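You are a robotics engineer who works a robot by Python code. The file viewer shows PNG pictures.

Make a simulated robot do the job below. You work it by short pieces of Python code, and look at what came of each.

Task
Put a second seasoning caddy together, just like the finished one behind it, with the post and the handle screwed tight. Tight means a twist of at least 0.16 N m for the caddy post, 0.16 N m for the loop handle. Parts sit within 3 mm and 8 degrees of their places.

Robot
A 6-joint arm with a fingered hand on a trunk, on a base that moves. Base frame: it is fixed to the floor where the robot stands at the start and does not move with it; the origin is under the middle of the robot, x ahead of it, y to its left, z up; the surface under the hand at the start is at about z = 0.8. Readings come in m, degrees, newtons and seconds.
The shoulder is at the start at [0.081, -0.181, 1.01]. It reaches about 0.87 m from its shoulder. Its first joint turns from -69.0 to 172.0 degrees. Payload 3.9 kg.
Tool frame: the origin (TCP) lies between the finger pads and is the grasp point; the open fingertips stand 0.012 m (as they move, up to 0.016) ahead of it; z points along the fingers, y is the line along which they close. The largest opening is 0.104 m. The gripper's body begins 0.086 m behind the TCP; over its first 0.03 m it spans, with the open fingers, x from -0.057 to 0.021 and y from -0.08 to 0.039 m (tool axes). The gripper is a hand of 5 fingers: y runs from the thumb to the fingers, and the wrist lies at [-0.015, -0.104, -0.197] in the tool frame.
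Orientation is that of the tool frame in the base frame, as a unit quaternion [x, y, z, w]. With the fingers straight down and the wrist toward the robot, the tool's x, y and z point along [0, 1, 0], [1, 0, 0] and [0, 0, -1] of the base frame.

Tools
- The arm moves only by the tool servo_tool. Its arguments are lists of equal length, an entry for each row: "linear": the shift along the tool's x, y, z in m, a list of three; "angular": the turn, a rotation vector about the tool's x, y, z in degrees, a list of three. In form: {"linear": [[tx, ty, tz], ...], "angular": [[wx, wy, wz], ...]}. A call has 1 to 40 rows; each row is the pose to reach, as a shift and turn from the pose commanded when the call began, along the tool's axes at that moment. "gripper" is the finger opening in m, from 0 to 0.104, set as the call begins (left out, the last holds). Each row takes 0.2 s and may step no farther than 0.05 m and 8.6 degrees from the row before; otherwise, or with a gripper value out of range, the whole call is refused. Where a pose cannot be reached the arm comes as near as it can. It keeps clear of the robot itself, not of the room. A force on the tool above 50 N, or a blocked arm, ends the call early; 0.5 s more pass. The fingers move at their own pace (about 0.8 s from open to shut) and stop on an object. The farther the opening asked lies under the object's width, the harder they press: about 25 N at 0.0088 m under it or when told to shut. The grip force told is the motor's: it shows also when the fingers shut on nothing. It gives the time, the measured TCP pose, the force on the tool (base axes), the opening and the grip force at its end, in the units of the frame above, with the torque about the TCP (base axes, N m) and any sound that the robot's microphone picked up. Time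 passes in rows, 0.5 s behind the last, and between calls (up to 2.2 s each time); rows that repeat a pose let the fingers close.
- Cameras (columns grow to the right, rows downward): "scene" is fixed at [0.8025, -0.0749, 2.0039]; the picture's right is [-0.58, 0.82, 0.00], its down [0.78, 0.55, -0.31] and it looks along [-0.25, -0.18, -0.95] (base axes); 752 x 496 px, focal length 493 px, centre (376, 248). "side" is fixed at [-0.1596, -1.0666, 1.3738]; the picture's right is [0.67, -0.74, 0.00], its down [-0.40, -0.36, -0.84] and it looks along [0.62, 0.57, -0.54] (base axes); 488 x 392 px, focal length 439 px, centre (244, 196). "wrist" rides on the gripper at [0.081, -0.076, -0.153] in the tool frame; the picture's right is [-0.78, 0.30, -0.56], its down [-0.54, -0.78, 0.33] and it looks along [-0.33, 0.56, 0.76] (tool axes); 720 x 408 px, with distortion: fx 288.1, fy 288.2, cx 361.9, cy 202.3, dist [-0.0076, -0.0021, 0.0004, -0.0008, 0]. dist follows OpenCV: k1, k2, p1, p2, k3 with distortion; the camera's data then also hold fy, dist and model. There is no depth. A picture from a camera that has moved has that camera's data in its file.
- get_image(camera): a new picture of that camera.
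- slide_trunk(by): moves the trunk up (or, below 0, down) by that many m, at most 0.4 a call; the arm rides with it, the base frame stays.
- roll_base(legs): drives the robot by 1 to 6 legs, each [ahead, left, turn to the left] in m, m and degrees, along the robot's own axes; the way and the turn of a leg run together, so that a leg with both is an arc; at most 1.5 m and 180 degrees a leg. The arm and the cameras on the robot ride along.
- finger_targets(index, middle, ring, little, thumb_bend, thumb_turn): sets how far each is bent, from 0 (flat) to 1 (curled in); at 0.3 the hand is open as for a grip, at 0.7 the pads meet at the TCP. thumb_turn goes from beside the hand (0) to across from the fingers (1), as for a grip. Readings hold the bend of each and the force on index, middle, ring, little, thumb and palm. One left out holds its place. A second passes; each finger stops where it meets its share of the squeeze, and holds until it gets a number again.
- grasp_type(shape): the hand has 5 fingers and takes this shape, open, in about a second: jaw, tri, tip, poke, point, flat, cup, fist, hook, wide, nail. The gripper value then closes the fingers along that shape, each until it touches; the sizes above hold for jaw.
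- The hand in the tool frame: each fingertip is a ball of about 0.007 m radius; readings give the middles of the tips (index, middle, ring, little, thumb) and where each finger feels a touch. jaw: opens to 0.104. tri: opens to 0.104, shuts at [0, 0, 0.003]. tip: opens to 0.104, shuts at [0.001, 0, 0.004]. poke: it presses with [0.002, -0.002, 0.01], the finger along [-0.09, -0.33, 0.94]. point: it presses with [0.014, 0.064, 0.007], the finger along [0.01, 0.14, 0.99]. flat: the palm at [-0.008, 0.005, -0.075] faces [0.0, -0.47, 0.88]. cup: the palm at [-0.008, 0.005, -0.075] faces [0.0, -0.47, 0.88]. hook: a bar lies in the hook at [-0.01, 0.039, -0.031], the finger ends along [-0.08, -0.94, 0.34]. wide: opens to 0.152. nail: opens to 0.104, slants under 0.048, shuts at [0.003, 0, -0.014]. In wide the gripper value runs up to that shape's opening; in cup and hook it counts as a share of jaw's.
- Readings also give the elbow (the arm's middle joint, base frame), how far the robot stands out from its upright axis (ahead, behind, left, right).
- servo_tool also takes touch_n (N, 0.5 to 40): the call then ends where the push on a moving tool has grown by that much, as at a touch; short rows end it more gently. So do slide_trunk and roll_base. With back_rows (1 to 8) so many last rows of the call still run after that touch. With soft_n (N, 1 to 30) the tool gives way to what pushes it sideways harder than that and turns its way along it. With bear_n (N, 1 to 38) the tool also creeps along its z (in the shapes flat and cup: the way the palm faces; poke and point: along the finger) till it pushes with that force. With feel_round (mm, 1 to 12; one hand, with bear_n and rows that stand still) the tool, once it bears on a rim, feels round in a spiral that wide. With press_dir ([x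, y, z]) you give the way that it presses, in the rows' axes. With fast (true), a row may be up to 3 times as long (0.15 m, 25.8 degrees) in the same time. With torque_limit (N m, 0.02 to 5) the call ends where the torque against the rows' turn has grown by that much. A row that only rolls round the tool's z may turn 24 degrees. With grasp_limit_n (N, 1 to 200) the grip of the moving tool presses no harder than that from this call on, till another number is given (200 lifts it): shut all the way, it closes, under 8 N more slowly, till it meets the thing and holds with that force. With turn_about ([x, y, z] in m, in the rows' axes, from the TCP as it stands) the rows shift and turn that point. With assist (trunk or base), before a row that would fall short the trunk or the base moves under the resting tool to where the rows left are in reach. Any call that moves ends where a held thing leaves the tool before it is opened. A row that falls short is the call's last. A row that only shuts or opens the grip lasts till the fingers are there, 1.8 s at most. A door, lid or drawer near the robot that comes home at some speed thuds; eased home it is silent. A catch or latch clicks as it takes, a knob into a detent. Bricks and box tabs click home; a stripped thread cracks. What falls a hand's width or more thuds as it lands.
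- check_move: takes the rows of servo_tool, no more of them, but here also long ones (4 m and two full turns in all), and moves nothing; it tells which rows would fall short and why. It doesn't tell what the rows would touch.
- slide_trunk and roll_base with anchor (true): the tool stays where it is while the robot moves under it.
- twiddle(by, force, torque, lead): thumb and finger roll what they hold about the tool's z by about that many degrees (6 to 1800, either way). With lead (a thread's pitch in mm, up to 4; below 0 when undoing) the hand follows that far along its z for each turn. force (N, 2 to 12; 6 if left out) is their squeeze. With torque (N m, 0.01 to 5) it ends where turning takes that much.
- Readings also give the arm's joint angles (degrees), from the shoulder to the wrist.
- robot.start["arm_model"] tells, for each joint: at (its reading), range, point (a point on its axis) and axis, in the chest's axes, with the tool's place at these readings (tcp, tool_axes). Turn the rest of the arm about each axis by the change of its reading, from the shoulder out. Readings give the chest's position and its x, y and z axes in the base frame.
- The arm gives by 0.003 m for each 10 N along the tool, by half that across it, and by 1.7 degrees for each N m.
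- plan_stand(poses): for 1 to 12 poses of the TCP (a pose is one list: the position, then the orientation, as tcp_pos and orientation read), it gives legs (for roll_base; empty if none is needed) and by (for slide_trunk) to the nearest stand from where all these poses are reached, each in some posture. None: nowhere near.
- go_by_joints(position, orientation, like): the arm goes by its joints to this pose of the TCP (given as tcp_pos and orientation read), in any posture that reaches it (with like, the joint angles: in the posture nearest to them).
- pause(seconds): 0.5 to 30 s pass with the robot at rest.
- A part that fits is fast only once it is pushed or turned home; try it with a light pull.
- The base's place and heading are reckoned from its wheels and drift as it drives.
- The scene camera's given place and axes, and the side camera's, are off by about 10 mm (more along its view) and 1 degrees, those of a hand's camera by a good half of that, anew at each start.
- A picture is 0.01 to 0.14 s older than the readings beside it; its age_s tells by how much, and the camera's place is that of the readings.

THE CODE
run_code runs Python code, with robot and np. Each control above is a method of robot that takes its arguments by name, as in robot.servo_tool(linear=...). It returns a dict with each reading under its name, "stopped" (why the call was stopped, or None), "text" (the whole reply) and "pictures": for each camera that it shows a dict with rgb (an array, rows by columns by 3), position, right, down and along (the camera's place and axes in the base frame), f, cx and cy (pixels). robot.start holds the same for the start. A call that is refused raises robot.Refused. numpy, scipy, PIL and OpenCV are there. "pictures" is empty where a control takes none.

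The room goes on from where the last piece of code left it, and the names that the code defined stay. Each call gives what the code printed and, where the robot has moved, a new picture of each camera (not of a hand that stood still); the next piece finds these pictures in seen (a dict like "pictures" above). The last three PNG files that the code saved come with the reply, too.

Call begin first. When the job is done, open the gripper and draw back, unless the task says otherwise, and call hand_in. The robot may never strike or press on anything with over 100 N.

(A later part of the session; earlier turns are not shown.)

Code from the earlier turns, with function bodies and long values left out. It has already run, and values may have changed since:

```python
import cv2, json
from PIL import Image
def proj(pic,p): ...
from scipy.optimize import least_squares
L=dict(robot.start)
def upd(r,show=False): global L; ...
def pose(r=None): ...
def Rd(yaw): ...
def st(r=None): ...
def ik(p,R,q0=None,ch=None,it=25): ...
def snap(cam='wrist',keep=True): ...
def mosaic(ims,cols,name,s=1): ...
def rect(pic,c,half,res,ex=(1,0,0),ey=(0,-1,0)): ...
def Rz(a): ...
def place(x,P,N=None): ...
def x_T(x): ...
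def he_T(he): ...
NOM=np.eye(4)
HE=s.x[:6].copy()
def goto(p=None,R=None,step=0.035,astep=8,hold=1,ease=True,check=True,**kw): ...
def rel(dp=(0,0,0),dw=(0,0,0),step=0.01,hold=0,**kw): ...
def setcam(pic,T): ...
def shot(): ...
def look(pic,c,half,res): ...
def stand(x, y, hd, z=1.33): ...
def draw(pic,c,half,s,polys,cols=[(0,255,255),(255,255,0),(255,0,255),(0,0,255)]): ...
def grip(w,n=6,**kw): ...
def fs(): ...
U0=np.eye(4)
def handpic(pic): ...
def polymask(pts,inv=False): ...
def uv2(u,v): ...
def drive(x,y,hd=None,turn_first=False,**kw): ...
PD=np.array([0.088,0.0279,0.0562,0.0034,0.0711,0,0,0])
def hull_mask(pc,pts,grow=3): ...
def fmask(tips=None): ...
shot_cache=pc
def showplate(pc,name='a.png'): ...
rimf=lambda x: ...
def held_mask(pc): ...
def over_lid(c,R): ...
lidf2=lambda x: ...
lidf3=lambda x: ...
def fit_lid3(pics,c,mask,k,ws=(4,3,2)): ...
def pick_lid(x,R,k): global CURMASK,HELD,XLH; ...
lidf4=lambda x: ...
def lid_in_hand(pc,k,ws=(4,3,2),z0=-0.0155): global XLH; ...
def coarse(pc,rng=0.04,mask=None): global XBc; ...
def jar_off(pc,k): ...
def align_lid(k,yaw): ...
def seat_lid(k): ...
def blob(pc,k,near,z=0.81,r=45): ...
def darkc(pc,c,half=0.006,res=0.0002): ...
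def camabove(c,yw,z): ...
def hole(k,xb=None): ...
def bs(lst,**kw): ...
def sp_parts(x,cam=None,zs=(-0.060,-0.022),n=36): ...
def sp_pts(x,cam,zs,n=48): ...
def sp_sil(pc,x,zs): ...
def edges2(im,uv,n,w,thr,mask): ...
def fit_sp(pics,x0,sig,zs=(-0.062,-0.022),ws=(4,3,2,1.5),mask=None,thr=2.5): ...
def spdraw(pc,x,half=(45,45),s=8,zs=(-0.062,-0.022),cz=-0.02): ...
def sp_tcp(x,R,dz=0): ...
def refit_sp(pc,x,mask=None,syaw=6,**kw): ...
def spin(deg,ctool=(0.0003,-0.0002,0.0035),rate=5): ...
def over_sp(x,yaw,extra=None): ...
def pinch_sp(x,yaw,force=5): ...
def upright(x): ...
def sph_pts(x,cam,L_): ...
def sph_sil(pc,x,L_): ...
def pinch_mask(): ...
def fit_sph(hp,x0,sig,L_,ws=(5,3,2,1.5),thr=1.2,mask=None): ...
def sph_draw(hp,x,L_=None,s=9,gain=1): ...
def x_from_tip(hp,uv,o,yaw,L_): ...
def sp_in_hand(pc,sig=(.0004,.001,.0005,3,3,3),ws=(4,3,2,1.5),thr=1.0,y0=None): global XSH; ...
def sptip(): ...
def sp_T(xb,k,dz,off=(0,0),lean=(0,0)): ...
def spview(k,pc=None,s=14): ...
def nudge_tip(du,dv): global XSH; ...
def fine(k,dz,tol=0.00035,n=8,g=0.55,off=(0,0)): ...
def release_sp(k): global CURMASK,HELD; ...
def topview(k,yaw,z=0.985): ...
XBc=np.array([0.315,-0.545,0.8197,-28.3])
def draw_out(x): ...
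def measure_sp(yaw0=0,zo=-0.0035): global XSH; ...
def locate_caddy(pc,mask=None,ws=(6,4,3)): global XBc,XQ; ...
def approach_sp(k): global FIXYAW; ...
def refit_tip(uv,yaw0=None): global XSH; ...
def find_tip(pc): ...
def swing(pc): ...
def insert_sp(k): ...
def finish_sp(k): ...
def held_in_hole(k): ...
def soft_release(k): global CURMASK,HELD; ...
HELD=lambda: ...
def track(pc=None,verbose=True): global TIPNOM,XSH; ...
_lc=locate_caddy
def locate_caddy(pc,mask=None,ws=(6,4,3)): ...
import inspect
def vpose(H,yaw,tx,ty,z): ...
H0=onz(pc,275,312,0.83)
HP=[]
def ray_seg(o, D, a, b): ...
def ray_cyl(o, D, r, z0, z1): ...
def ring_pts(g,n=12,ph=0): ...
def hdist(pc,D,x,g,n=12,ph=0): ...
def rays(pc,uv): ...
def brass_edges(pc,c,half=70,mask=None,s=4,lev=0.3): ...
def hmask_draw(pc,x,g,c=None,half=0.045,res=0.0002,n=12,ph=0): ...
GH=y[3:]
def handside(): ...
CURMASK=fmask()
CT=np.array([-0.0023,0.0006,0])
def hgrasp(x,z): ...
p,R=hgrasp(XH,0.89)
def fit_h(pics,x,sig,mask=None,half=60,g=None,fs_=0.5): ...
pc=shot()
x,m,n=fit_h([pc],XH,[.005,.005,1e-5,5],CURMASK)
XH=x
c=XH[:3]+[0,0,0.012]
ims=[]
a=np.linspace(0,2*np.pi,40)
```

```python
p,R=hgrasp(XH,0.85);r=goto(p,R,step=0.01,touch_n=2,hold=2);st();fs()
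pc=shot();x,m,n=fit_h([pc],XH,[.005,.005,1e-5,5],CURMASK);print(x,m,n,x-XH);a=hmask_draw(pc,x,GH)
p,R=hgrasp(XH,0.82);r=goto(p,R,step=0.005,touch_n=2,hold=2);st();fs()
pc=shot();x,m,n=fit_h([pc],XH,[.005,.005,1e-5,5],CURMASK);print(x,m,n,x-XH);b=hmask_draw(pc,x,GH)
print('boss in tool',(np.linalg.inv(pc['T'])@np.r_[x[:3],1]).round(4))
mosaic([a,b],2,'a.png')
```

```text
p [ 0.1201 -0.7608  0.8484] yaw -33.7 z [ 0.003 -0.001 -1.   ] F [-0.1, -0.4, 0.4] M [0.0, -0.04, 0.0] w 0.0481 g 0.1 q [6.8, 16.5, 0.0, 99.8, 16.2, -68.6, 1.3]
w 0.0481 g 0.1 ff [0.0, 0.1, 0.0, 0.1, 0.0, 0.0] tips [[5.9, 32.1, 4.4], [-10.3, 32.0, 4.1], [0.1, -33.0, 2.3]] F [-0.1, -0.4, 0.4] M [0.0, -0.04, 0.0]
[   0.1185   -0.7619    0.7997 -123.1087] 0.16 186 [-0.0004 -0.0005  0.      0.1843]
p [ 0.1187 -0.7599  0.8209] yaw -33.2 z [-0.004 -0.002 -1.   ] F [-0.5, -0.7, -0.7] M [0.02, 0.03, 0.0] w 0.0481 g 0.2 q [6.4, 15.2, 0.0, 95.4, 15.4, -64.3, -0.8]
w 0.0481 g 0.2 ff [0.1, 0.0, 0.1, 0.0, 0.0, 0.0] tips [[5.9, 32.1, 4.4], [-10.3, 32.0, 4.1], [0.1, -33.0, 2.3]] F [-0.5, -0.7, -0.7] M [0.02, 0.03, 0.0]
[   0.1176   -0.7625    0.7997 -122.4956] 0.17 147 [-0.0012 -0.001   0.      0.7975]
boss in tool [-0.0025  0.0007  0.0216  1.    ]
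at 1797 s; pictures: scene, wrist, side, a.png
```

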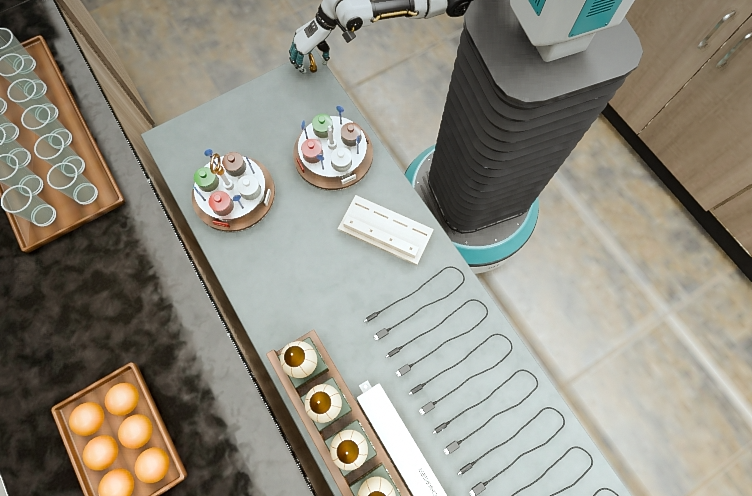

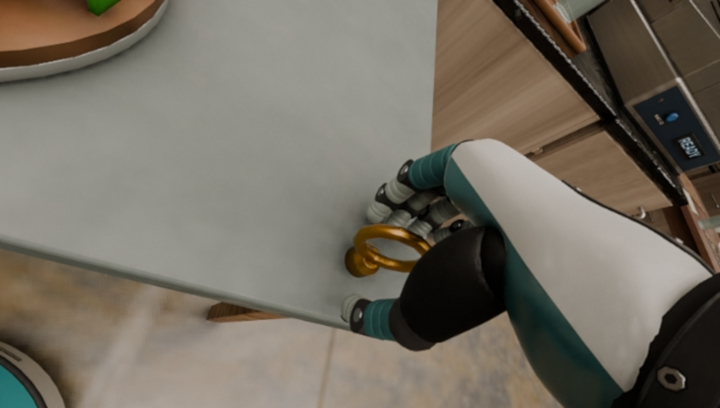

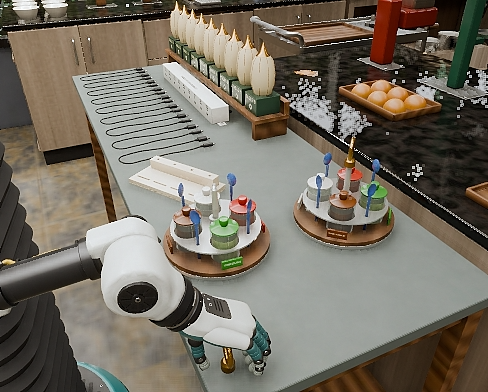

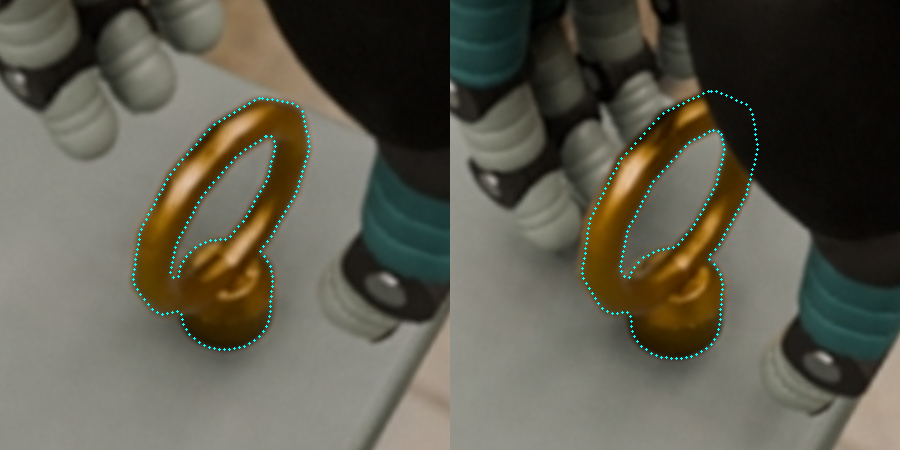

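```python
grip(0.034,n=4);fs();CURMASK=fmask()
r=rel([0,0,-0.012],step=0.001,touch_n=1.5);st();fs();zt=pose()[0][2]
rel([0,0,0.0013],step=0.001,hold=2);st();fs()
pc=shot();x,m,n=fit_h([pc],XH,[.005,.005,1e-5,5],CURMASK);print(x,m,n,x-XH);b=hmask_draw(pc,x,GH)
print('boss in tool',(np.linalg.inv(pc['T'])@np.r_[x[:3],1]).round(4))
mosaic([b],1,'a.png')
```

```text
w 0.0349 g 0.0 ff [0.0, 0.0, 0.0, 0.0, 0.0, 0.1] tips [[6.2, 24.3, 3.6], [-10.9, 24.3, 3.6], [0.5, -24.8, 2.9]] F [-0.7, 0.1, 0.6] M [0.01, -0.03, -0.01]
STOPPED: stopped in row 12: the force on the tool changed by as much as was asked; the commanded pose now lies on the row's line, as far along as the tool got
p [ 0.1173 -0.7587  0.812 ] yaw -33.2 z [-0.004 -0.002 -1.   ] F [-0.6, 0.8, -0.2] M [-0.04, -0.01, 0.0] w 0.0353 g 0.0 q [6.1, 14.8, 0.0, 94.2, 15.3, -62.9, -1.2]
w 0.0353 g 0.0 ff [0.1, 0.0, 0.0, 0.1, 0.0, 0.0] tips [[6.2, 24.3, 3.6], [-10.9, 24.3, 3.6], [0.5, -24.8, 2.9]] F [-0.6, 0.8, -0.2] M [-0.04, -0.01, 0.0]
p [ 0.1195 -0.7572  0.8134] yaw -33.2 z [-0.004 -0.002 -1.   ] F [-0.6, 0.4, 0.0] M [0.03, -0.03, -0.02] w 0.0353 g 0.1 q [6.1, 14.8, 0.0, 94.4, 15.2, -63.0, -1.2]
w 0.0353 g 0.1 ff [0.0, 0.0, 0.0, 0.0, 0.0, 0.0] tips [[6.2, 24.3, 3.6], [-10.9, 24.3, 3.6], [0.5, -24.8, 2.9]] F [-0.6, 0.4, 0.0] M [0.03, -0.03, -0.02]
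[   0.1189   -0.7613    0.7997 -121.4401] 0.25 85 [0.0001 0.0001 0.     1.8529]
boss in tool [-0.0029  0.0011  0.0133  1.    ]
at 1802 s; pictures: scene, wrist, side, a.png
```

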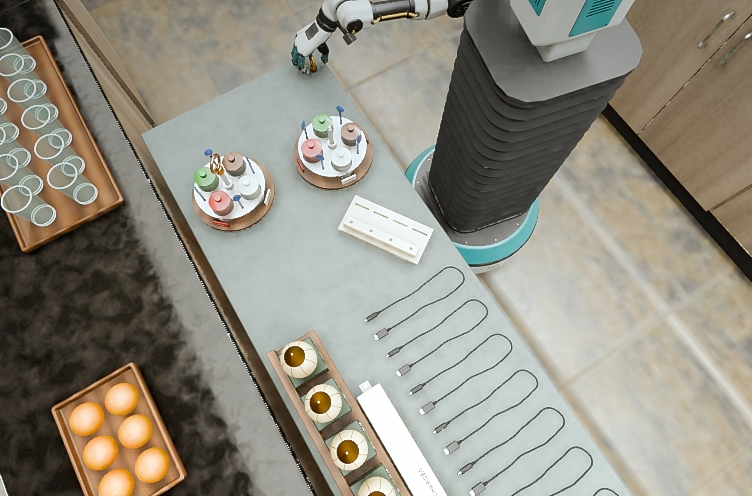

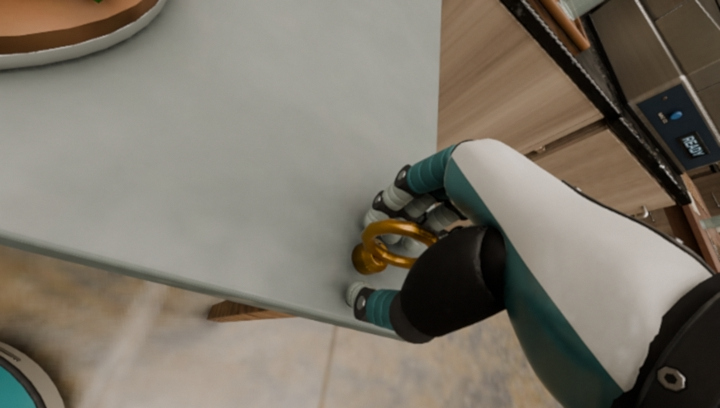

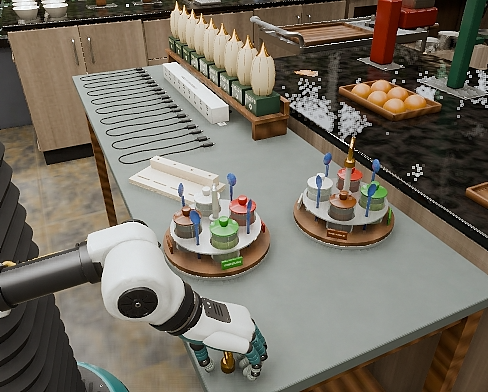

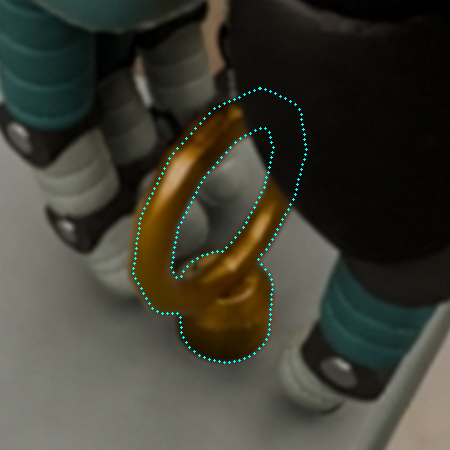

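```python
rel([0,0,-0.0007],hold=1)
grip(0.026,n=4,grasp_limit_n=5);fs()
grip(0.008,n=9,grasp_limit_n=5);fs();st()
pc=shot();x,m,n=fit_h([pc],np.r_[XH,0,0],[.005,.005,1e-5,5,2,2],fmask());print(x,m,n);b=hmask_draw(pc,x,GH)
print('boss in tool',(np.linalg.inv(pc['T'])@np.r_[x[:3],1]).round(4));print(L['text'])
mosaic([b],1,'a.png')
```

```text
w 0.0246 g 0.2 ff [0.0, 0.0, 0.1, 0.0, 0.0, 0.0] tips [[5.7, 20.0, 4.1], [-11.5, 21.0, 4.1], [-0.1, -20.1, 2.9]] F [-0.2, 0.7, -0.2] M [0.0, -0.03, -0.03]
w 0.0133 g 5.0 ff [2.8, 1.9, 0.0, 0.0, 4.6, 0.0] tips [[5.9, 14.5, 3.4], [-11.8, 15.0, 4.1], [-0.1, -14.9, 3.5]] F [2.2, -0.7, 0.0] M [0.01, 0.0, 0.01]
p [ 0.1195 -0.7573  0.8134] yaw -33.2 z [-0.003 -0.004 -1.   ] F [2.2, -0.7, 0.0] M [0.01, 0.0, 0.01] w 0.0133 g 5.0 q [6.1, 14.8, 0.0, 94.4, 15.2, -63.0, -1.1]
[   0.1189   -0.7617    0.7997 -122.8561    0.4032   -1.8124] 0.14 28
boss in tool [-0.0032  0.0013  0.0132  1.    ]
clock: 1806.7
tcp_pos: [0.1195, -0.7573, 0.8134]
orientation: [0.88, 0.476, -0.002, 0.001]
contact_force: [2.2, -0.7, 0.0]
mean force: [0.02, -0.08, 0.18]
moment: [0.01, 0.0, 0.01]
gripper_width: 0.0133
grip_force: 5.0
shape: jaw
bend: [0.64, 0.64, 0.69, 0.69, 0.65, 1.0]
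finger forces: [2.8, 1.9, 0.0, 0.0, 4.6, 0.0]
fingertips: [[0.0059, 0.0145, 0.0034], [-0.0118, 0.015, 0.0041], [-0.0274, 0.0087, 0.0008], [-0.0434, 0.0112, -0.012], [-0.0001, -0.0149, 0.0035]]
touch: [[0.0038, 0.0099, 0.0043], [-0.0093, 0.0091, 0.0036], -, -, [-0.0011, -0.0087, 0.0012]]
joint angles: [6.1, 14.8, 0.0, 94.4, 15.2, -63.0, -1.1]
elbow: [-0.1853, -0.4829, 0.9909]
joints allow a turn about the tool's z of: [160.0, -110.0]
trunk travel left (down, up): [-0.407, 0.05]
robot x, y, heading: [-0.0939, -0.225, -35.3]
stands out: [0.537, 0.32, 0.289, 0.375]
chest position: [-0.1182, -0.2103, 1.3038]
chest axes: [[0.8164, -0.5774, -0.0082], [0.5774, 0.8164, 0.0027], [0.0051, -0.0069, 1.0]]
at 1807 s; pictures: scene, wrist, side, a.png
```

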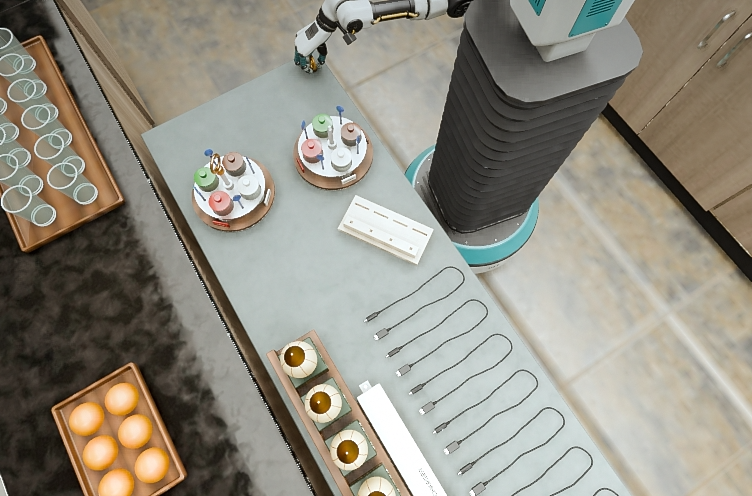

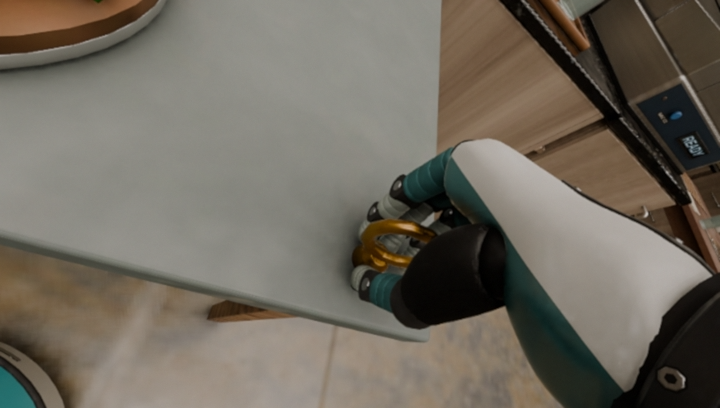

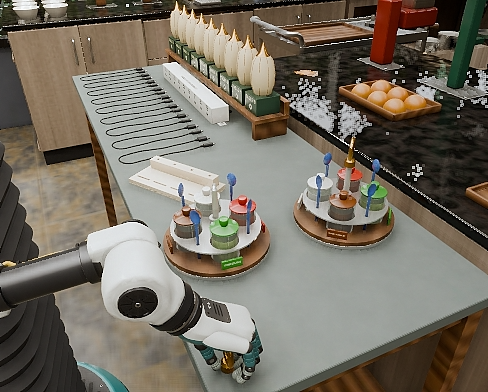

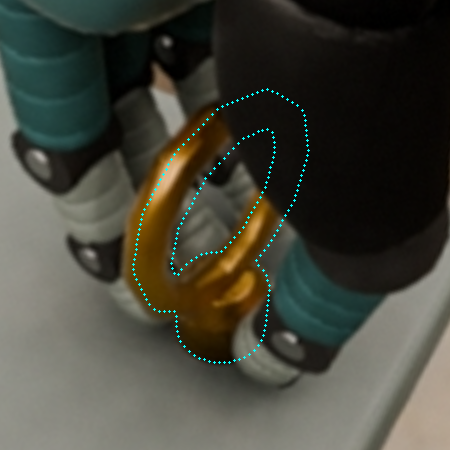

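```python
def thumbmask(pc):
    # pixels that belong to the thumb / hand in front of the handle
    t=np.array(L['fingertips']).copy();t[:4,2]=-1
    hp=setcam(shot_cache,NOM@he_T(HE));sph=np.array([[np.cos(a)*np.cos(b),np.sin(a)*np.cos(b),np.sin(b)] for a in np.linspace(0,6.28,12) for b in np.linspace(-1.5,1.5,7)])
    t=t[4];k1=t+[0,-0.010,-0.012];k2=np.array([t[0],-0.035,-0.035])
    m=hull_mask(hp,np.r_[t+sph*0.0075,k1+sph*0.009],1)|hull_mask(hp,np.r_[k1+sph*0.009,k2+sph*0.010],1)
    return m|polymask([(392,290),(402,275),(412,259),(424,245),(438,233),(460,200),(720,200),(720,408),(392,408)])
TM=thumbmask(pc)
uv=brass_edges(pc,XH[:3]+[0,0,0.03],60,TM)
im=cv2.resize(pc['rgb'][200:310,335:465],None,fx=7,fy=7,interpolation=cv2.INTER_CUBIC);im=(255*(im/255.)**0.7).astype(np.uint8)
mm=cv2.resize(TM[200:310,335:465].astype(np.uint8),None,fx=7,fy=7,interpolation=cv2.INTER_NEAREST);im[mm>0,2]=np.minimum(255,im[mm>0,2].astype(int)+60)
for u in (uv+0.5-[335,200])*7:cv2.circle(im,(int(u[0]),int(u[1])),2,(0,255,0),-1)
Image.fromarray(im).save('b.png')
x,m,n=fit_h([pc],np.r_[XH,0,0],[.003,.003,0.0005,5,4,4],TM);print(x,m,n);b=hmask_draw(pc,x,GH,res=0.00015)
print('boss in tool',(np.linalg.inv(pc['T'])@np.r_[x[:3],1]).round(4));mosaic([b],1,'a.png')
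```

```text
[   0.1187   -0.7613    0.8007 -122.8029   -0.8615    1.318 ] 0.42 143
boss in tool [-0.0029  0.0009  0.0122  1.    ]
at 1807 s; pictures: b.png, a.png
```

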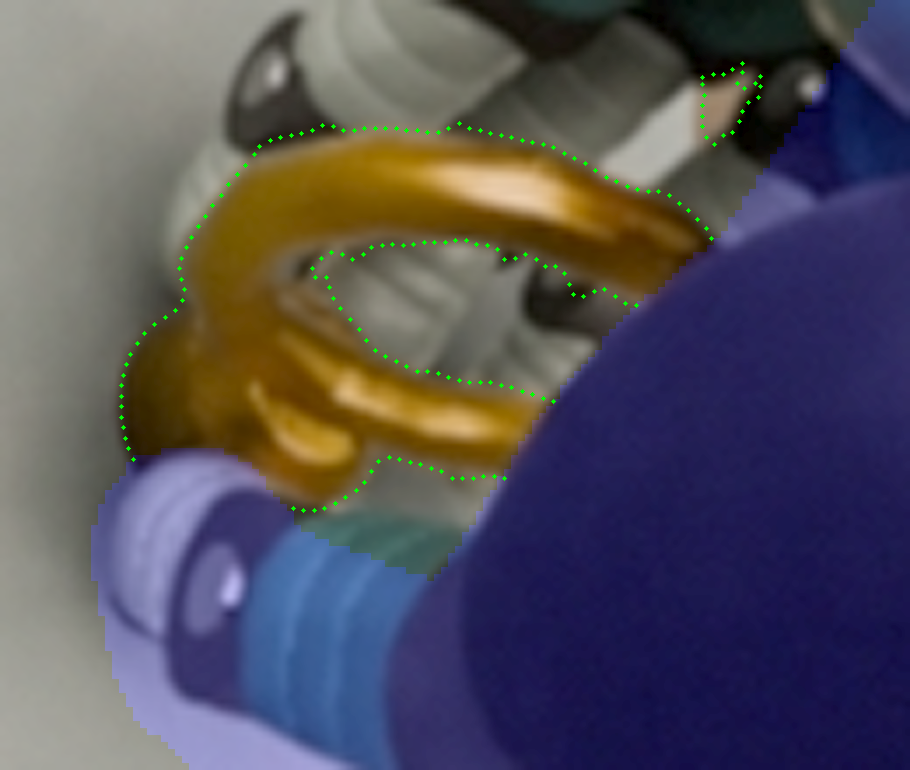

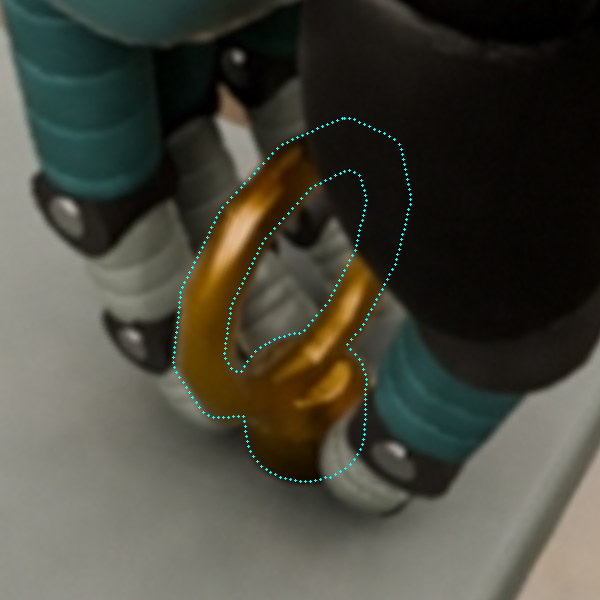

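```python
def brass_edges2(pc,c,half=70,mask=None,s=4,lev=0.3):
    u0=proj(pc,c)[0].astype(int);x0,y0=max(0,u0[0]-half),max(0,u0[1]-half)
    im=pc['rgb'][y0:u0[1]+half,x0:u0[0]+half].astype(np.float32);im=cv2.resize(im,None,fx=s,fy=s,interpolation=cv2.INTER_CUBIC)
    f=(im[...,0]-im[...,2])/(im[...,0]+15);d=cv2.GaussianBlur(im[...,0]-im[...,2],(0,0),2);fb=cv2.GaussianBlur(np.clip(f,0,0.6),(0,0),4);gy,gx=np.gradient(fb)
    m=(f>lev).astype(np.uint8);cs,_=cv2.findContours(m,cv2.RETR_LIST,cv2.CHAIN_APPROX_NONE)
    q=np.vstack([k[::5,0] for k in cs if len(k)>60]);n=np.c_[gx[q[:,1],q[:,0]],gy[q[:,1],q[:,0]]];n/=np.linalg.norm(n,axis=1,keepdims=True)+1e-9
    t=np.arange(-10,14.1,0.5);Q=q[:,None,:]+t[None,:,None]*n[:,None,:];pr=cv2.remap(d,Q[...,0].astype(np.float32),Q[...,1].astype(np.float32),cv2.INTER_LINEAR,borderMode=cv2.BORDER_REPLICATE)
    lo=pr[:,:4].mean(1);hi=pr[:,-10:].max(1);j=np.argmax(pr>((lo+hi)/2)[:,None],axis=1);ok=(hi-lo>25)&(j>2)
    uv=(q+t[j][:,None]*n+0.5)/s-0.5+[x0,y0];uv=uv[ok]
    if mask is not None:uv=uv[~mask[np.clip(uv[:,1].astype(int),0,mask.shape[0]-1),np.clip(uv[:,0].astype(int),0,mask.shape[1]-1)]]
    return uv
be1=brass_edges;brass_edges=brass_edges2
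# refit the shape with these edges, boss as cylinder + cone top
def ray_cyl(o,D,r,z0,z1):
    tc=-(D@(o-[0,0,0.009]));ts=tc[:,None]+np.linspace(-0.016,0.016,81)[None]
    P_=o+ts[...,None]*D[:,None,:];rr=np.hypot(P_[...,0],P_[...,1]);z=P_[...,2];dr=rr-r;dz=np.abs(z-0.009)-0.009
    d=np.hypot(np.maximum(dr,0),np.maximum(dz,0))+np.minimum(np.maximum(dr,dz),0)
    d=np.maximum(d,(dr+(z-z1)*0.42)/1.085)
    return d.min(1)
E=[brass_edges(p,H0,55) for p in HP];DD=[rays(p,e) for p,e in zip(HP,E)]
def f(y):
    xs=[np.r_[y[:2]+y[8+2*i:10+2*i],0.7997,y[2]] for i in range(len(HP))]
    return np.r_[np.concatenate([hdist(p,D,x_,y[3:8]) for p,D,x_ in zip(HP,DD,xs)])*1000,y[8:]*300]
s=least_squares(f,np.r_[XH[:2],XH[3],GH[:4],0.012,np.zeros(10)],loss='cauchy',f_scale=0.4,x_scale=[1e-3,1e-3,1]+[1e-3]*15);print(s.x.round(4),np.median(np.abs(s.fun)));GH=s.x[3:8]
grip(0.004,n=5,grasp_limit_n=8);fs()
rel([0,0,0.012],step=0.003,hold=2);fs();st()
def held_h(show=True):
    pc=shot();hp=handpic(pc);t=np.array(L['fingertips']);TM=thumbmask(pc)
    def fc(c):return [np.hypot(*(t[i,:2]-c[:2]))-c[2] for i in(0,1,4)]
    c=least_squares(fc,[0,0,0.016]).x;o=(U0@np.r_[c[:2],0.0125,1])[:3]
    x,m,n=fit_h([hp],np.r_[o,-90,0,0],[.0007,.0007,0.0007,5,4,4],TM)
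    Th=np.linalg.inv(U0)@x_T(x);print('tips centre',(c*1000).round(1),'foot in tool',(Th[:3,3]*1000).round(1),'yaw %.1f'%(x[3]+90),'axis in tool',np.degrees(Th[:2,2]).round(1),m,n)
    return Th,hmask_draw(hp,x,GH,res=0.00015)
Th,b=held_h();mosaic([b],1,'a.png')
```

```text
[   0.1193   -0.7623 -123.2556    0.0211    0.0032    0.0384    0.0099    0.0125    0.0004   -0.0003    0.0001    0.0009    0.        0.0003
    0.0001   -0.0001   -0.0012   -0.0006] 0.16114335161232873
w 0.0135 g 7.5 ff [4.4, 3.4, 0.0, 0.0, 6.9, 0.0] tips [[5.9, 14.5, 3.4], [-11.8, 15.0, 4.1], [0.1, -14.0, 3.1]] F [-0.3, -0.5, 0.0] M [-0.02, -0.02, -0.01]
w 0.0135 g 8.5 ff [4.6, 3.4, 0.0, 0.1, 6.8, 0.1] tips [[5.9, 14.5, 3.4], [-11.8, 15.0, 4.1], [0.1, -14.0, 3.1]] F [0.4, 0.9, -0.6] M [0.02, -0.01, -0.01]
p [ 0.1182 -0.7592  0.8248] yaw -33.2 z [-0.004 -0.002 -1.   ] F [0.4, 0.9, -0.6] M [0.02, -0.01, -0.01] w 0.0135 g 8.5 q [6.3, 15.3, 0.0, 96.2, 15.5, -64.9, -0.6]
tips centre [-3.3  1.5 15.9] foot in tool [-3.   0.8 12.5] yaw 0.6 axis in tool [0.3 0.9] 0.29 189
at 1810 s; pictures: scene, wrist, side, a.png
```

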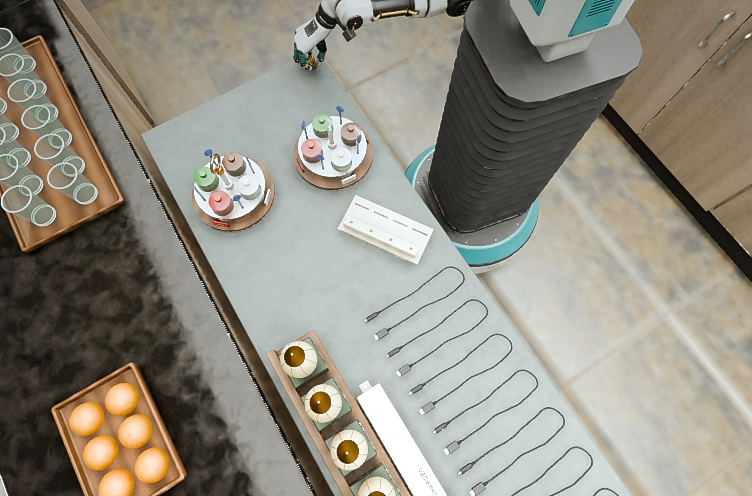

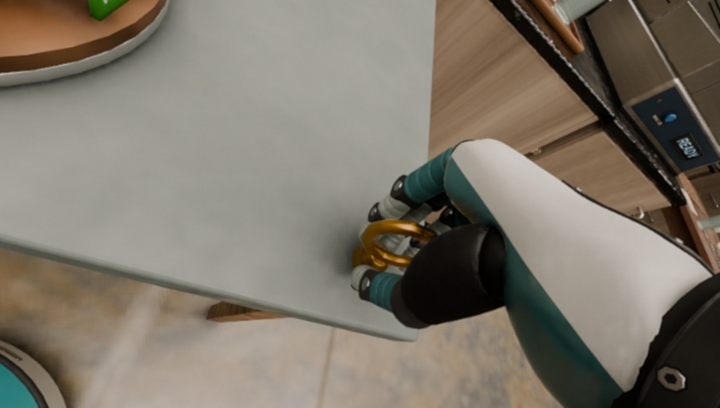

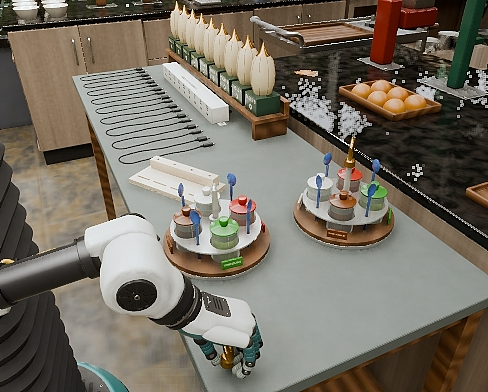

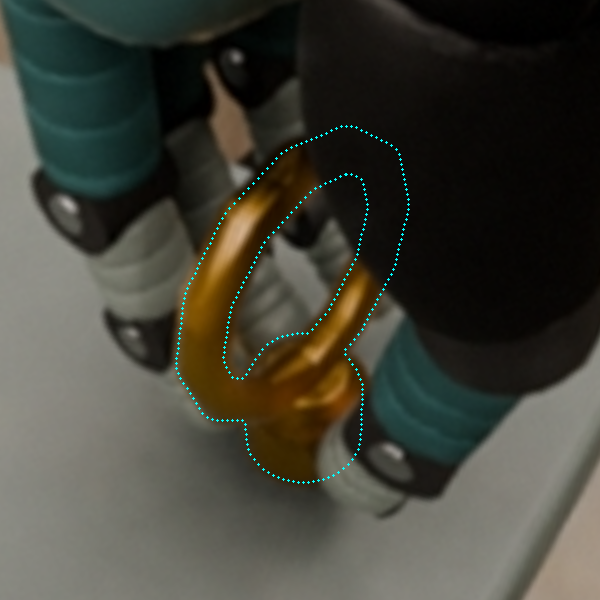

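```python
rel([0,0,0.05],step=0.012);rel([0,0,0.17],step=0.025);st();fs()
print([j.get('range') for j in robot.start['arm_model']['joints']] if 'joints' in robot.start['arm_model'] else robot.start['arm_model'])
C=np.array([0.30,-0.548,0.96]);out=[]
for u in(0.05,0.0,-0.05,-0.1):
  for v in np.arange(-0.4,0.31,0.1):
    sx,sy=uv2(u,v)
    for hd in range(-60,41,20):
        rl=Rz(hd).T@(C-[sx,sy,0])
        if not(0.25<rl[0]<0.8 and -0.65<rl[1]<-0.1):continue
        ch=stand(sx,sy,hd,1.31);q0,e=ik(C,Rd(hd),[20,30,0,95,25,-80,0],ch,25);lim=[]
        okq=lambda q,e:e<1 and -3<q[1]<75 and q[3]>25 and q[3]<140 and -116<q[5]<-15
        if not okq(q0,e):continue
        for sg in(-1,1):
            q=q0;y_=hd
            for k in range(20):
                q1,e=ik(C,Rd(y_+sg*8),q,ch,10)
                if not okq(q1,e):break
                q=q1;y_+=sg*8
            lim.append(y_)
        out.append((lim[1]-lim[0],u,round(v,2),hd,lim,rl[:2].round(2).tolist()))
out.sort(reverse=True)
for o in out[:12]:print(o)
```

```text
p [ 0.1188 -0.7583  1.0451] yaw -33.2 z [-0.004 -0.002 -1.   ] F [0.0, -0.4, -0.7] M [-0.03, 0.02, -0.03] w 0.0134 g 8.1 q [21.2, 24.6, 0.0, 119.5, 24.9, -100.7, 10.2]
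w 0.0134 g 8.1 ff [4.5, 3.4, 0.0, 0.1, 6.8, 0.0] tips [[5.9, 14.5, 3.4], [-11.8, 15.0, 4.1], [0.1, -14.0, 3.1]] F [0.0, -0.4, -0.7] M [-0.03, 0.02, -0.03]
{'at': [79.24, 113.58, 0.0, 124.88, 123.73, -99.42, 31.97], 'range': [[-66.0, 170.0], [-23.0, 147.0], [0.0, 0.0], [2.0, 144.0], [-164.0, 164.0], [-115.0, 115.0], [-172.0, 172.0]], 'point': [[0.0388, -0.1078, 0.0013], [0.0387, -0.1775, 0.0015], [-0.0004, -0.2684, 0.0092], [-0.0861, -0.4805, 0.0566], [-0.0559, -0.4518, 0.1491], [0.0416, -0.3956, 0.3324], [0.0854, -0.3959, 0.2991]], 'axis': [[-0.001, -1.0, 0.0036], [-0.1858, -0.0033, -0.9826], [0.0, 0.0, 0.0], [-0.9002, 0.4015, 0.1689], [0.3777, 0.5264, 0.7617], [0.3194, -0.8462, 0.4265], [0.7956, -0.0051, -0.6059]], 'slides': [False, False, False, False, False, False, False], 'tcp': [0.1956, -0.3819, 0.1707], 'tool_axes': [[0.0017, 1.0, -0.0061], [0.9627, 0.0, 0.2707], [0.2707, -0.0064, -0.9626]]}
(232, -0.05, np.float64(-0.0), -20, [-164, 68], [0.52, -0.41])
(216, 0.0, np.float64(0.1), -20, [-156, 60], [0.46, -0.51])
(208, 0.05, np.float64(0.1), -40, [-160, 48], [0.56, -0.34])
(208, -0.05, np.float64(-0.1), -20, [-132, 76], [0.52, -0.31])
(208, -0.1, np.float64(-0.1), -20, [-140, 68], [0.57, -0.32])
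(200, -0.1, np.float64(-0.1), 0, [-112, 88], [0.43, -0.49])
(192, 0.05, np.float64(-0.0), -20, [-116, 76], [0.42, -0.41])
(192, 0.0, np.float64(-0.0), -20, [-124, 68], [0.47, -0.41])
(192, -0.05, np.float64(-0.2), 0, [-96, 96], [0.42, -0.38])
(192, -0.1, np.float64(-0.2), 0, [-104, 88], [0.47, -0.4])
(184, -0.05, np.float64(0.1), -20, [-148, 36], [0.51, -0.51])
(184, -0.05, np.float64(-0.4), 20, [-68, 116], [0.4, -0.36])
at 1813 s; pictures: scene, wrist, side
```

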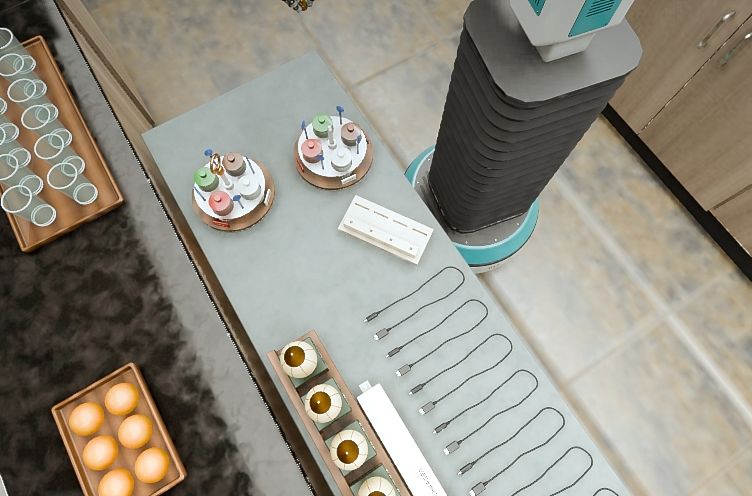

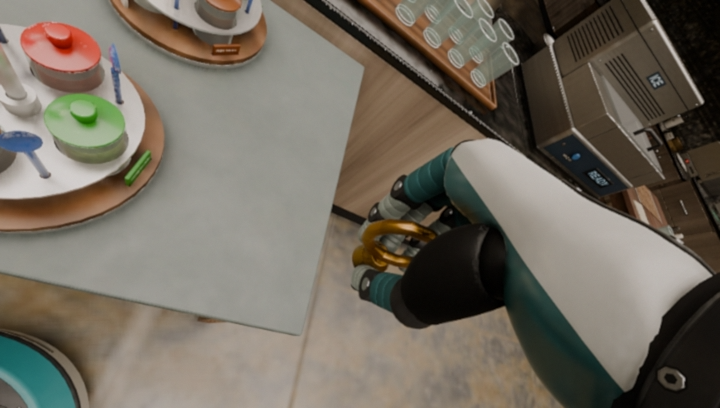

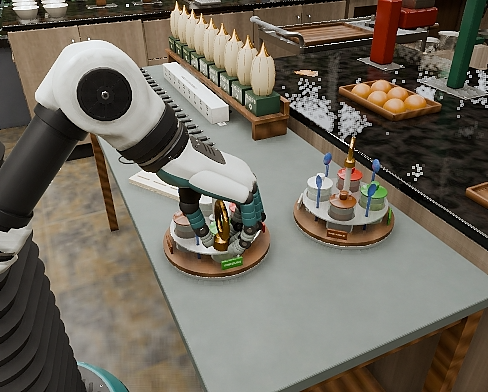

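```python
goto([0.128,-0.75,1.06],None)
sx,sy=uv2(-0.05,-0.02);drive(sx,sy,-20);st();fs()
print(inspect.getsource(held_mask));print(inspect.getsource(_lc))
```

```text
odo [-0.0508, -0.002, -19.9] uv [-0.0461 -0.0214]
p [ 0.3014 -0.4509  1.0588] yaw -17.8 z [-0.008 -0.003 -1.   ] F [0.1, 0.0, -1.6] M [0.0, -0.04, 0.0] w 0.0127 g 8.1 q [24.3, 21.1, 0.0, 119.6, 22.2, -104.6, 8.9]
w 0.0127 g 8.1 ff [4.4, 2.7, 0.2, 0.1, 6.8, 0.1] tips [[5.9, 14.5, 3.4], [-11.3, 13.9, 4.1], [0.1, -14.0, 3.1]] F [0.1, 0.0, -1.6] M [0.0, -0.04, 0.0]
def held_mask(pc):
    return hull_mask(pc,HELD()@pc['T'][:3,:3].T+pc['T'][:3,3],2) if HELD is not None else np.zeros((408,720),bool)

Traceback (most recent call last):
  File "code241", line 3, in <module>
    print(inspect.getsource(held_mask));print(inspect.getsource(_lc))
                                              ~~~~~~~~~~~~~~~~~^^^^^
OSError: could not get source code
at 1817 s; pictures: scene, wrist, side
```

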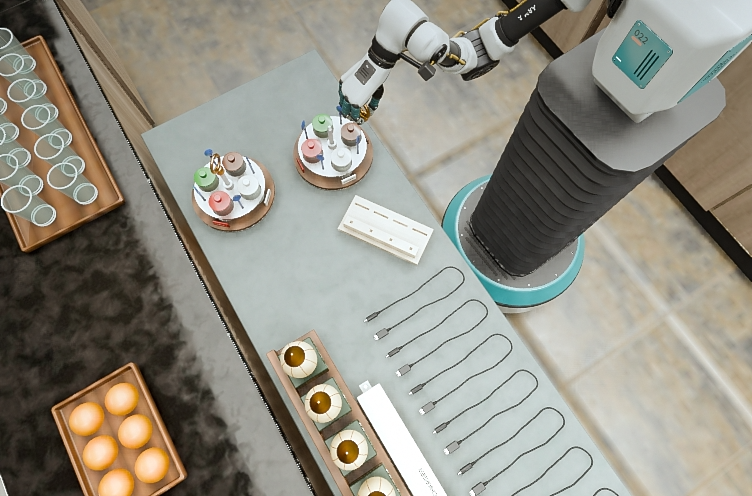

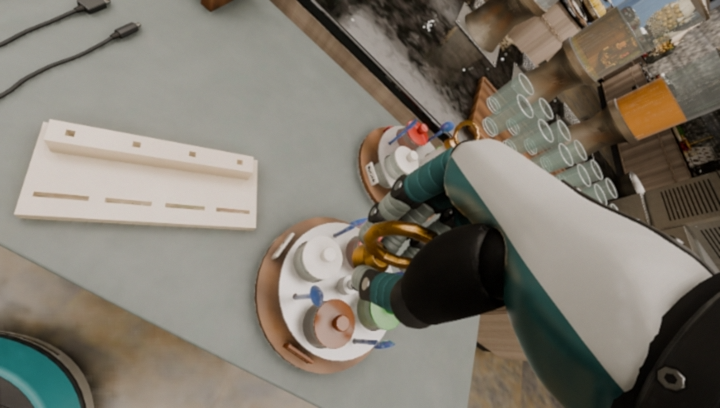

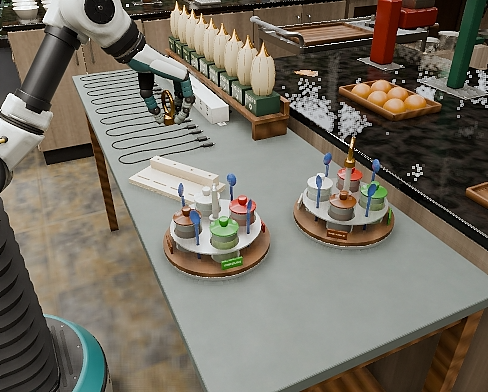

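```python
Th,b=held_h()
sph=np.array([[np.cos(a)*np.cos(b_),np.sin(a)*np.cos(b_),np.sin(b_)] for a in np.linspace(0,6.28,8) for b_ in np.linspace(-1.5,1.5,5)])
HPTS=np.vstack([q+sph*0.0036 for q in ring_pts(GH)]+[np.c_[0.0102*np.cos(a),0.0102*np.sin(a),0*a+z_] for z_ in(0,0.013)])
HELD=lambda:HPTS@Th[:3,:3].T+Th[:3,3]
CURMASK=fmask()
goto([0.265,-0.60,1.04],Rd(-20),hold=2);pc=shot();FIXYAW=None
print(coarse(pc));print(XQ)
Image.fromarray(showplate(pc)).save('a.png') if False else None
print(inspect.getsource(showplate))
```

```text
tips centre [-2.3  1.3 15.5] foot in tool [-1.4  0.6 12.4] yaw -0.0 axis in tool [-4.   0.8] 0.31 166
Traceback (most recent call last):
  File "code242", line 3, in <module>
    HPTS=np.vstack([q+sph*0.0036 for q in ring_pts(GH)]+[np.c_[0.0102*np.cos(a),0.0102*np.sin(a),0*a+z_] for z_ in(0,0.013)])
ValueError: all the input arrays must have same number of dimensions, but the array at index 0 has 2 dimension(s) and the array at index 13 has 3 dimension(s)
at 1817 s; pictures: none, as the robot has not moved
```

```python
print(L['text'][:900])
sd=snap('side');p,R=pose()
mosaic([b,look(sd,p+[0,0,0.015],0.045,0.00015)[:600,:600]],2,'a.png')
```

```text
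clock: 1817.1
tcp_pos: [0.3014, -0.4509, 1.0588]
orientation: [0.808, 0.589, -0.004, -0.001]
contact_force: [0.1, 0.0, -1.6]
moment: [0.0, -0.04, 0.0]
gripper_width: 0.0127
grip_force: 8.1
shape: jaw
bend: [0.65, 0.64, 0.69, 0.69, 0.65, 1.0]
finger forces: [4.4, 2.7, 0.2, 0.1, 6.8, 0.1]
fingertips: [[0.0059, 0.0145, 0.0034], [-0.0113, 0.0139, 0.0041], [-0.0274, 0.0087, 0.0008], [-0.0434, 0.0112, -0.012], [0.0001, -0.014, 0.0031]]
touch: [[0.0039, 0.009, 0.0034], [-0.0103, 0.0102, 0.0042], -, -, [-0.0017, -0.0098, 0.0022]]
joint angles: [24.3, 21.1, 0.0, 119.6, 22.2, -104.6, 8.9]
elbow: [-0.0006, -0.3426, 1.0362]
trunk travel left (down, up): [-0.407, 0.05]
robot x, y, heading: [-0.0508, -0.002, -19.9]
stands out: [0.54, 0.305, 0.284, 0.369]
chest position: [-0.0797, 0.0039, 1.3054]
chest axes: [[0.9405, -0.3397, -0.0083], [0.3397, 0.9405, 0.0029], [0.0069, -0.0055, 1.0]]
at 1817 s; pictures: a.png
```

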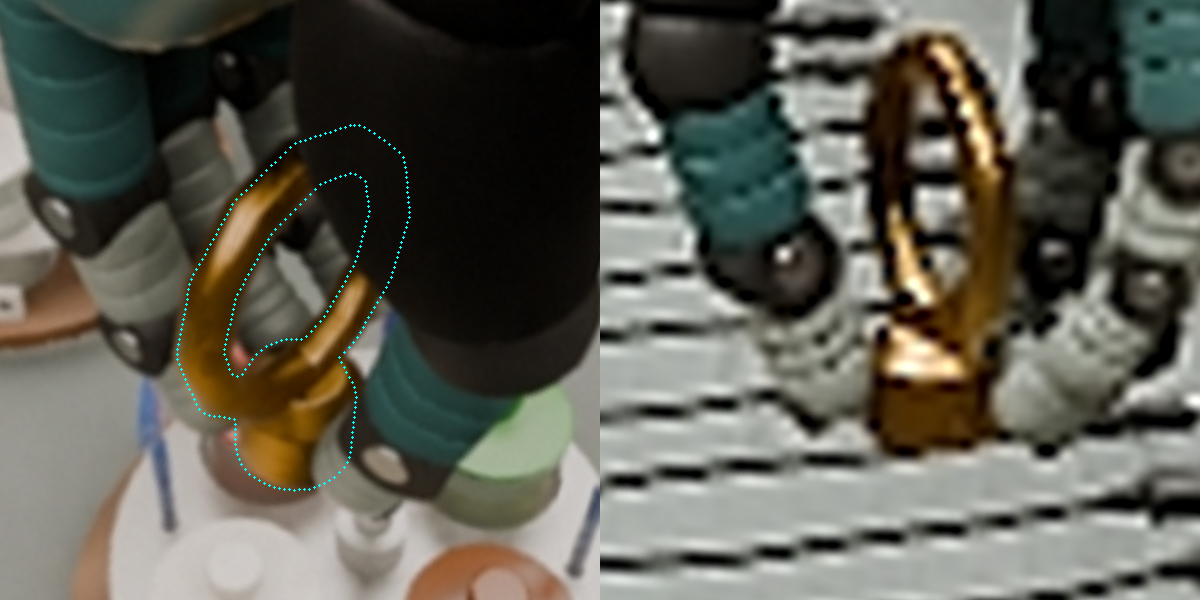

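```python
aa=np.linspace(0,2*np.pi,24)
HPTS=np.vstack([q+sph*0.0036 for q in ring_pts(GH)]+[np.c_[0.0102*np.cos(aa),0.0102*np.sin(aa),0*aa+z_] for z_ in(0,0.013)])
HELD=lambda:HPTS@Th[:3,:3].T+Th[:3,3]
CURMASK=fmask()
goto([0.275,-0.62,1.04],Rd(-20),hold=2);Th,b=held_h();fs();pc=shot();FIXYAW=None
print(coarse(pc));print(XQ)
mosaic([b],1,'a.png')
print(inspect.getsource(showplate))
```

```text
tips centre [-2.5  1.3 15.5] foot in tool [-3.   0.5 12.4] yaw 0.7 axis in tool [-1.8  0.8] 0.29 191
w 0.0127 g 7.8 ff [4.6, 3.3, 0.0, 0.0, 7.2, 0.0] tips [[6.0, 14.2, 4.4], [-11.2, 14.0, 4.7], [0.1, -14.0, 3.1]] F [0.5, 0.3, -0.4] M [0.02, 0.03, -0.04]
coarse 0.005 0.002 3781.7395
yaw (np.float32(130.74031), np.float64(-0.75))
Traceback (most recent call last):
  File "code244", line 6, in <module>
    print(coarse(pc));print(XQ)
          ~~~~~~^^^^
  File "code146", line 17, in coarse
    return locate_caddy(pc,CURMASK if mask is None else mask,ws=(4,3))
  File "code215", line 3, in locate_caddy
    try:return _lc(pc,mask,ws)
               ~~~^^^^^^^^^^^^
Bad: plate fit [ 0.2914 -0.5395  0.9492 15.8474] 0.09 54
at 1819 s; pictures: scene, wrist, side
```

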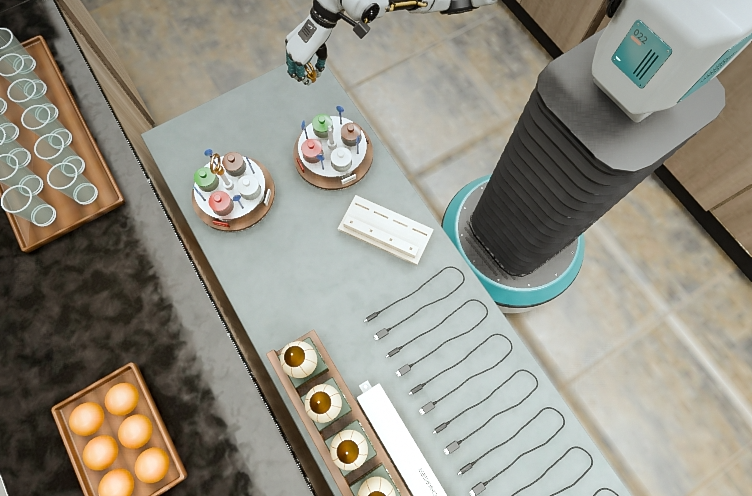

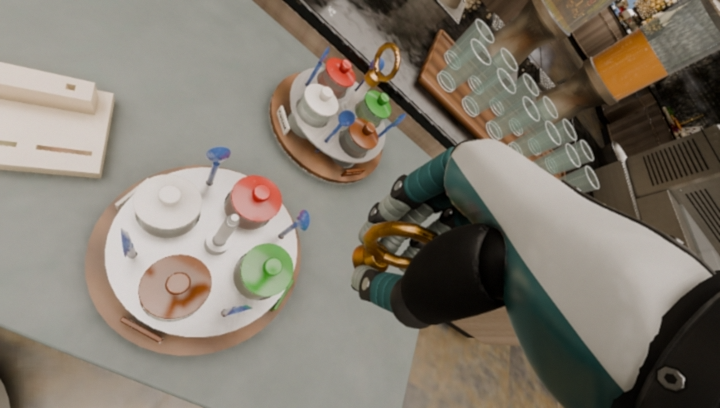

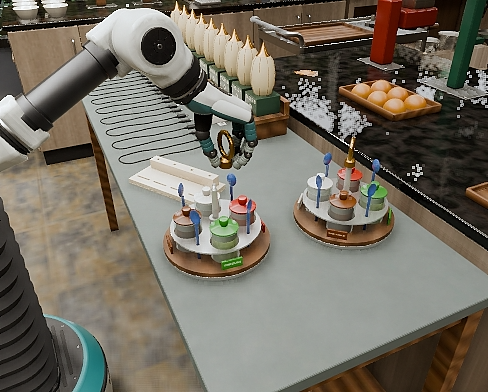

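```python
FIXYAW=-28.15;XBc[3]=-28.15
print(XBc);print(locate_caddy(pc,CURMASK,ws=(4,3)),XQ)
def postdraw(pc,xq,half=60,s=4):
    a=np.linspace(0,2*np.pi,20)
    cs=lambda r,z,k=1:np.c_[xq[0]+r*np.cos(np.linspace(0,2*np.pi,20*k)),xq[1]+r*np.sin(np.linspace(0,2*np.pi,20*k)),np.full(20*k,z+xq[2]-0.854)]
    return draw(pc,np.r_[xq[:2],0.89],half,s,[cs(PD[0],0.854,8),cs(0.004,0.946),cs(0.006,0.934)])
im=postdraw(pc,XQ,(120,100),4);Image.fromarray(im).save('a.png')
Image.fromarray(look(pc,np.r_[XQ[:2],0.935],0.02,0.00008)).save('b.png')
```

```text
[  0.3153  -0.5491   0.8197 -28.15  ]
(array([  0.3159,  -0.5493,   0.8196, -28.15  ]), np.float64(0.0975362145436031), 53) [  0.3153  -0.549    0.8534 -28.2   ]
at 1819 s; pictures: a.png, b.png
```

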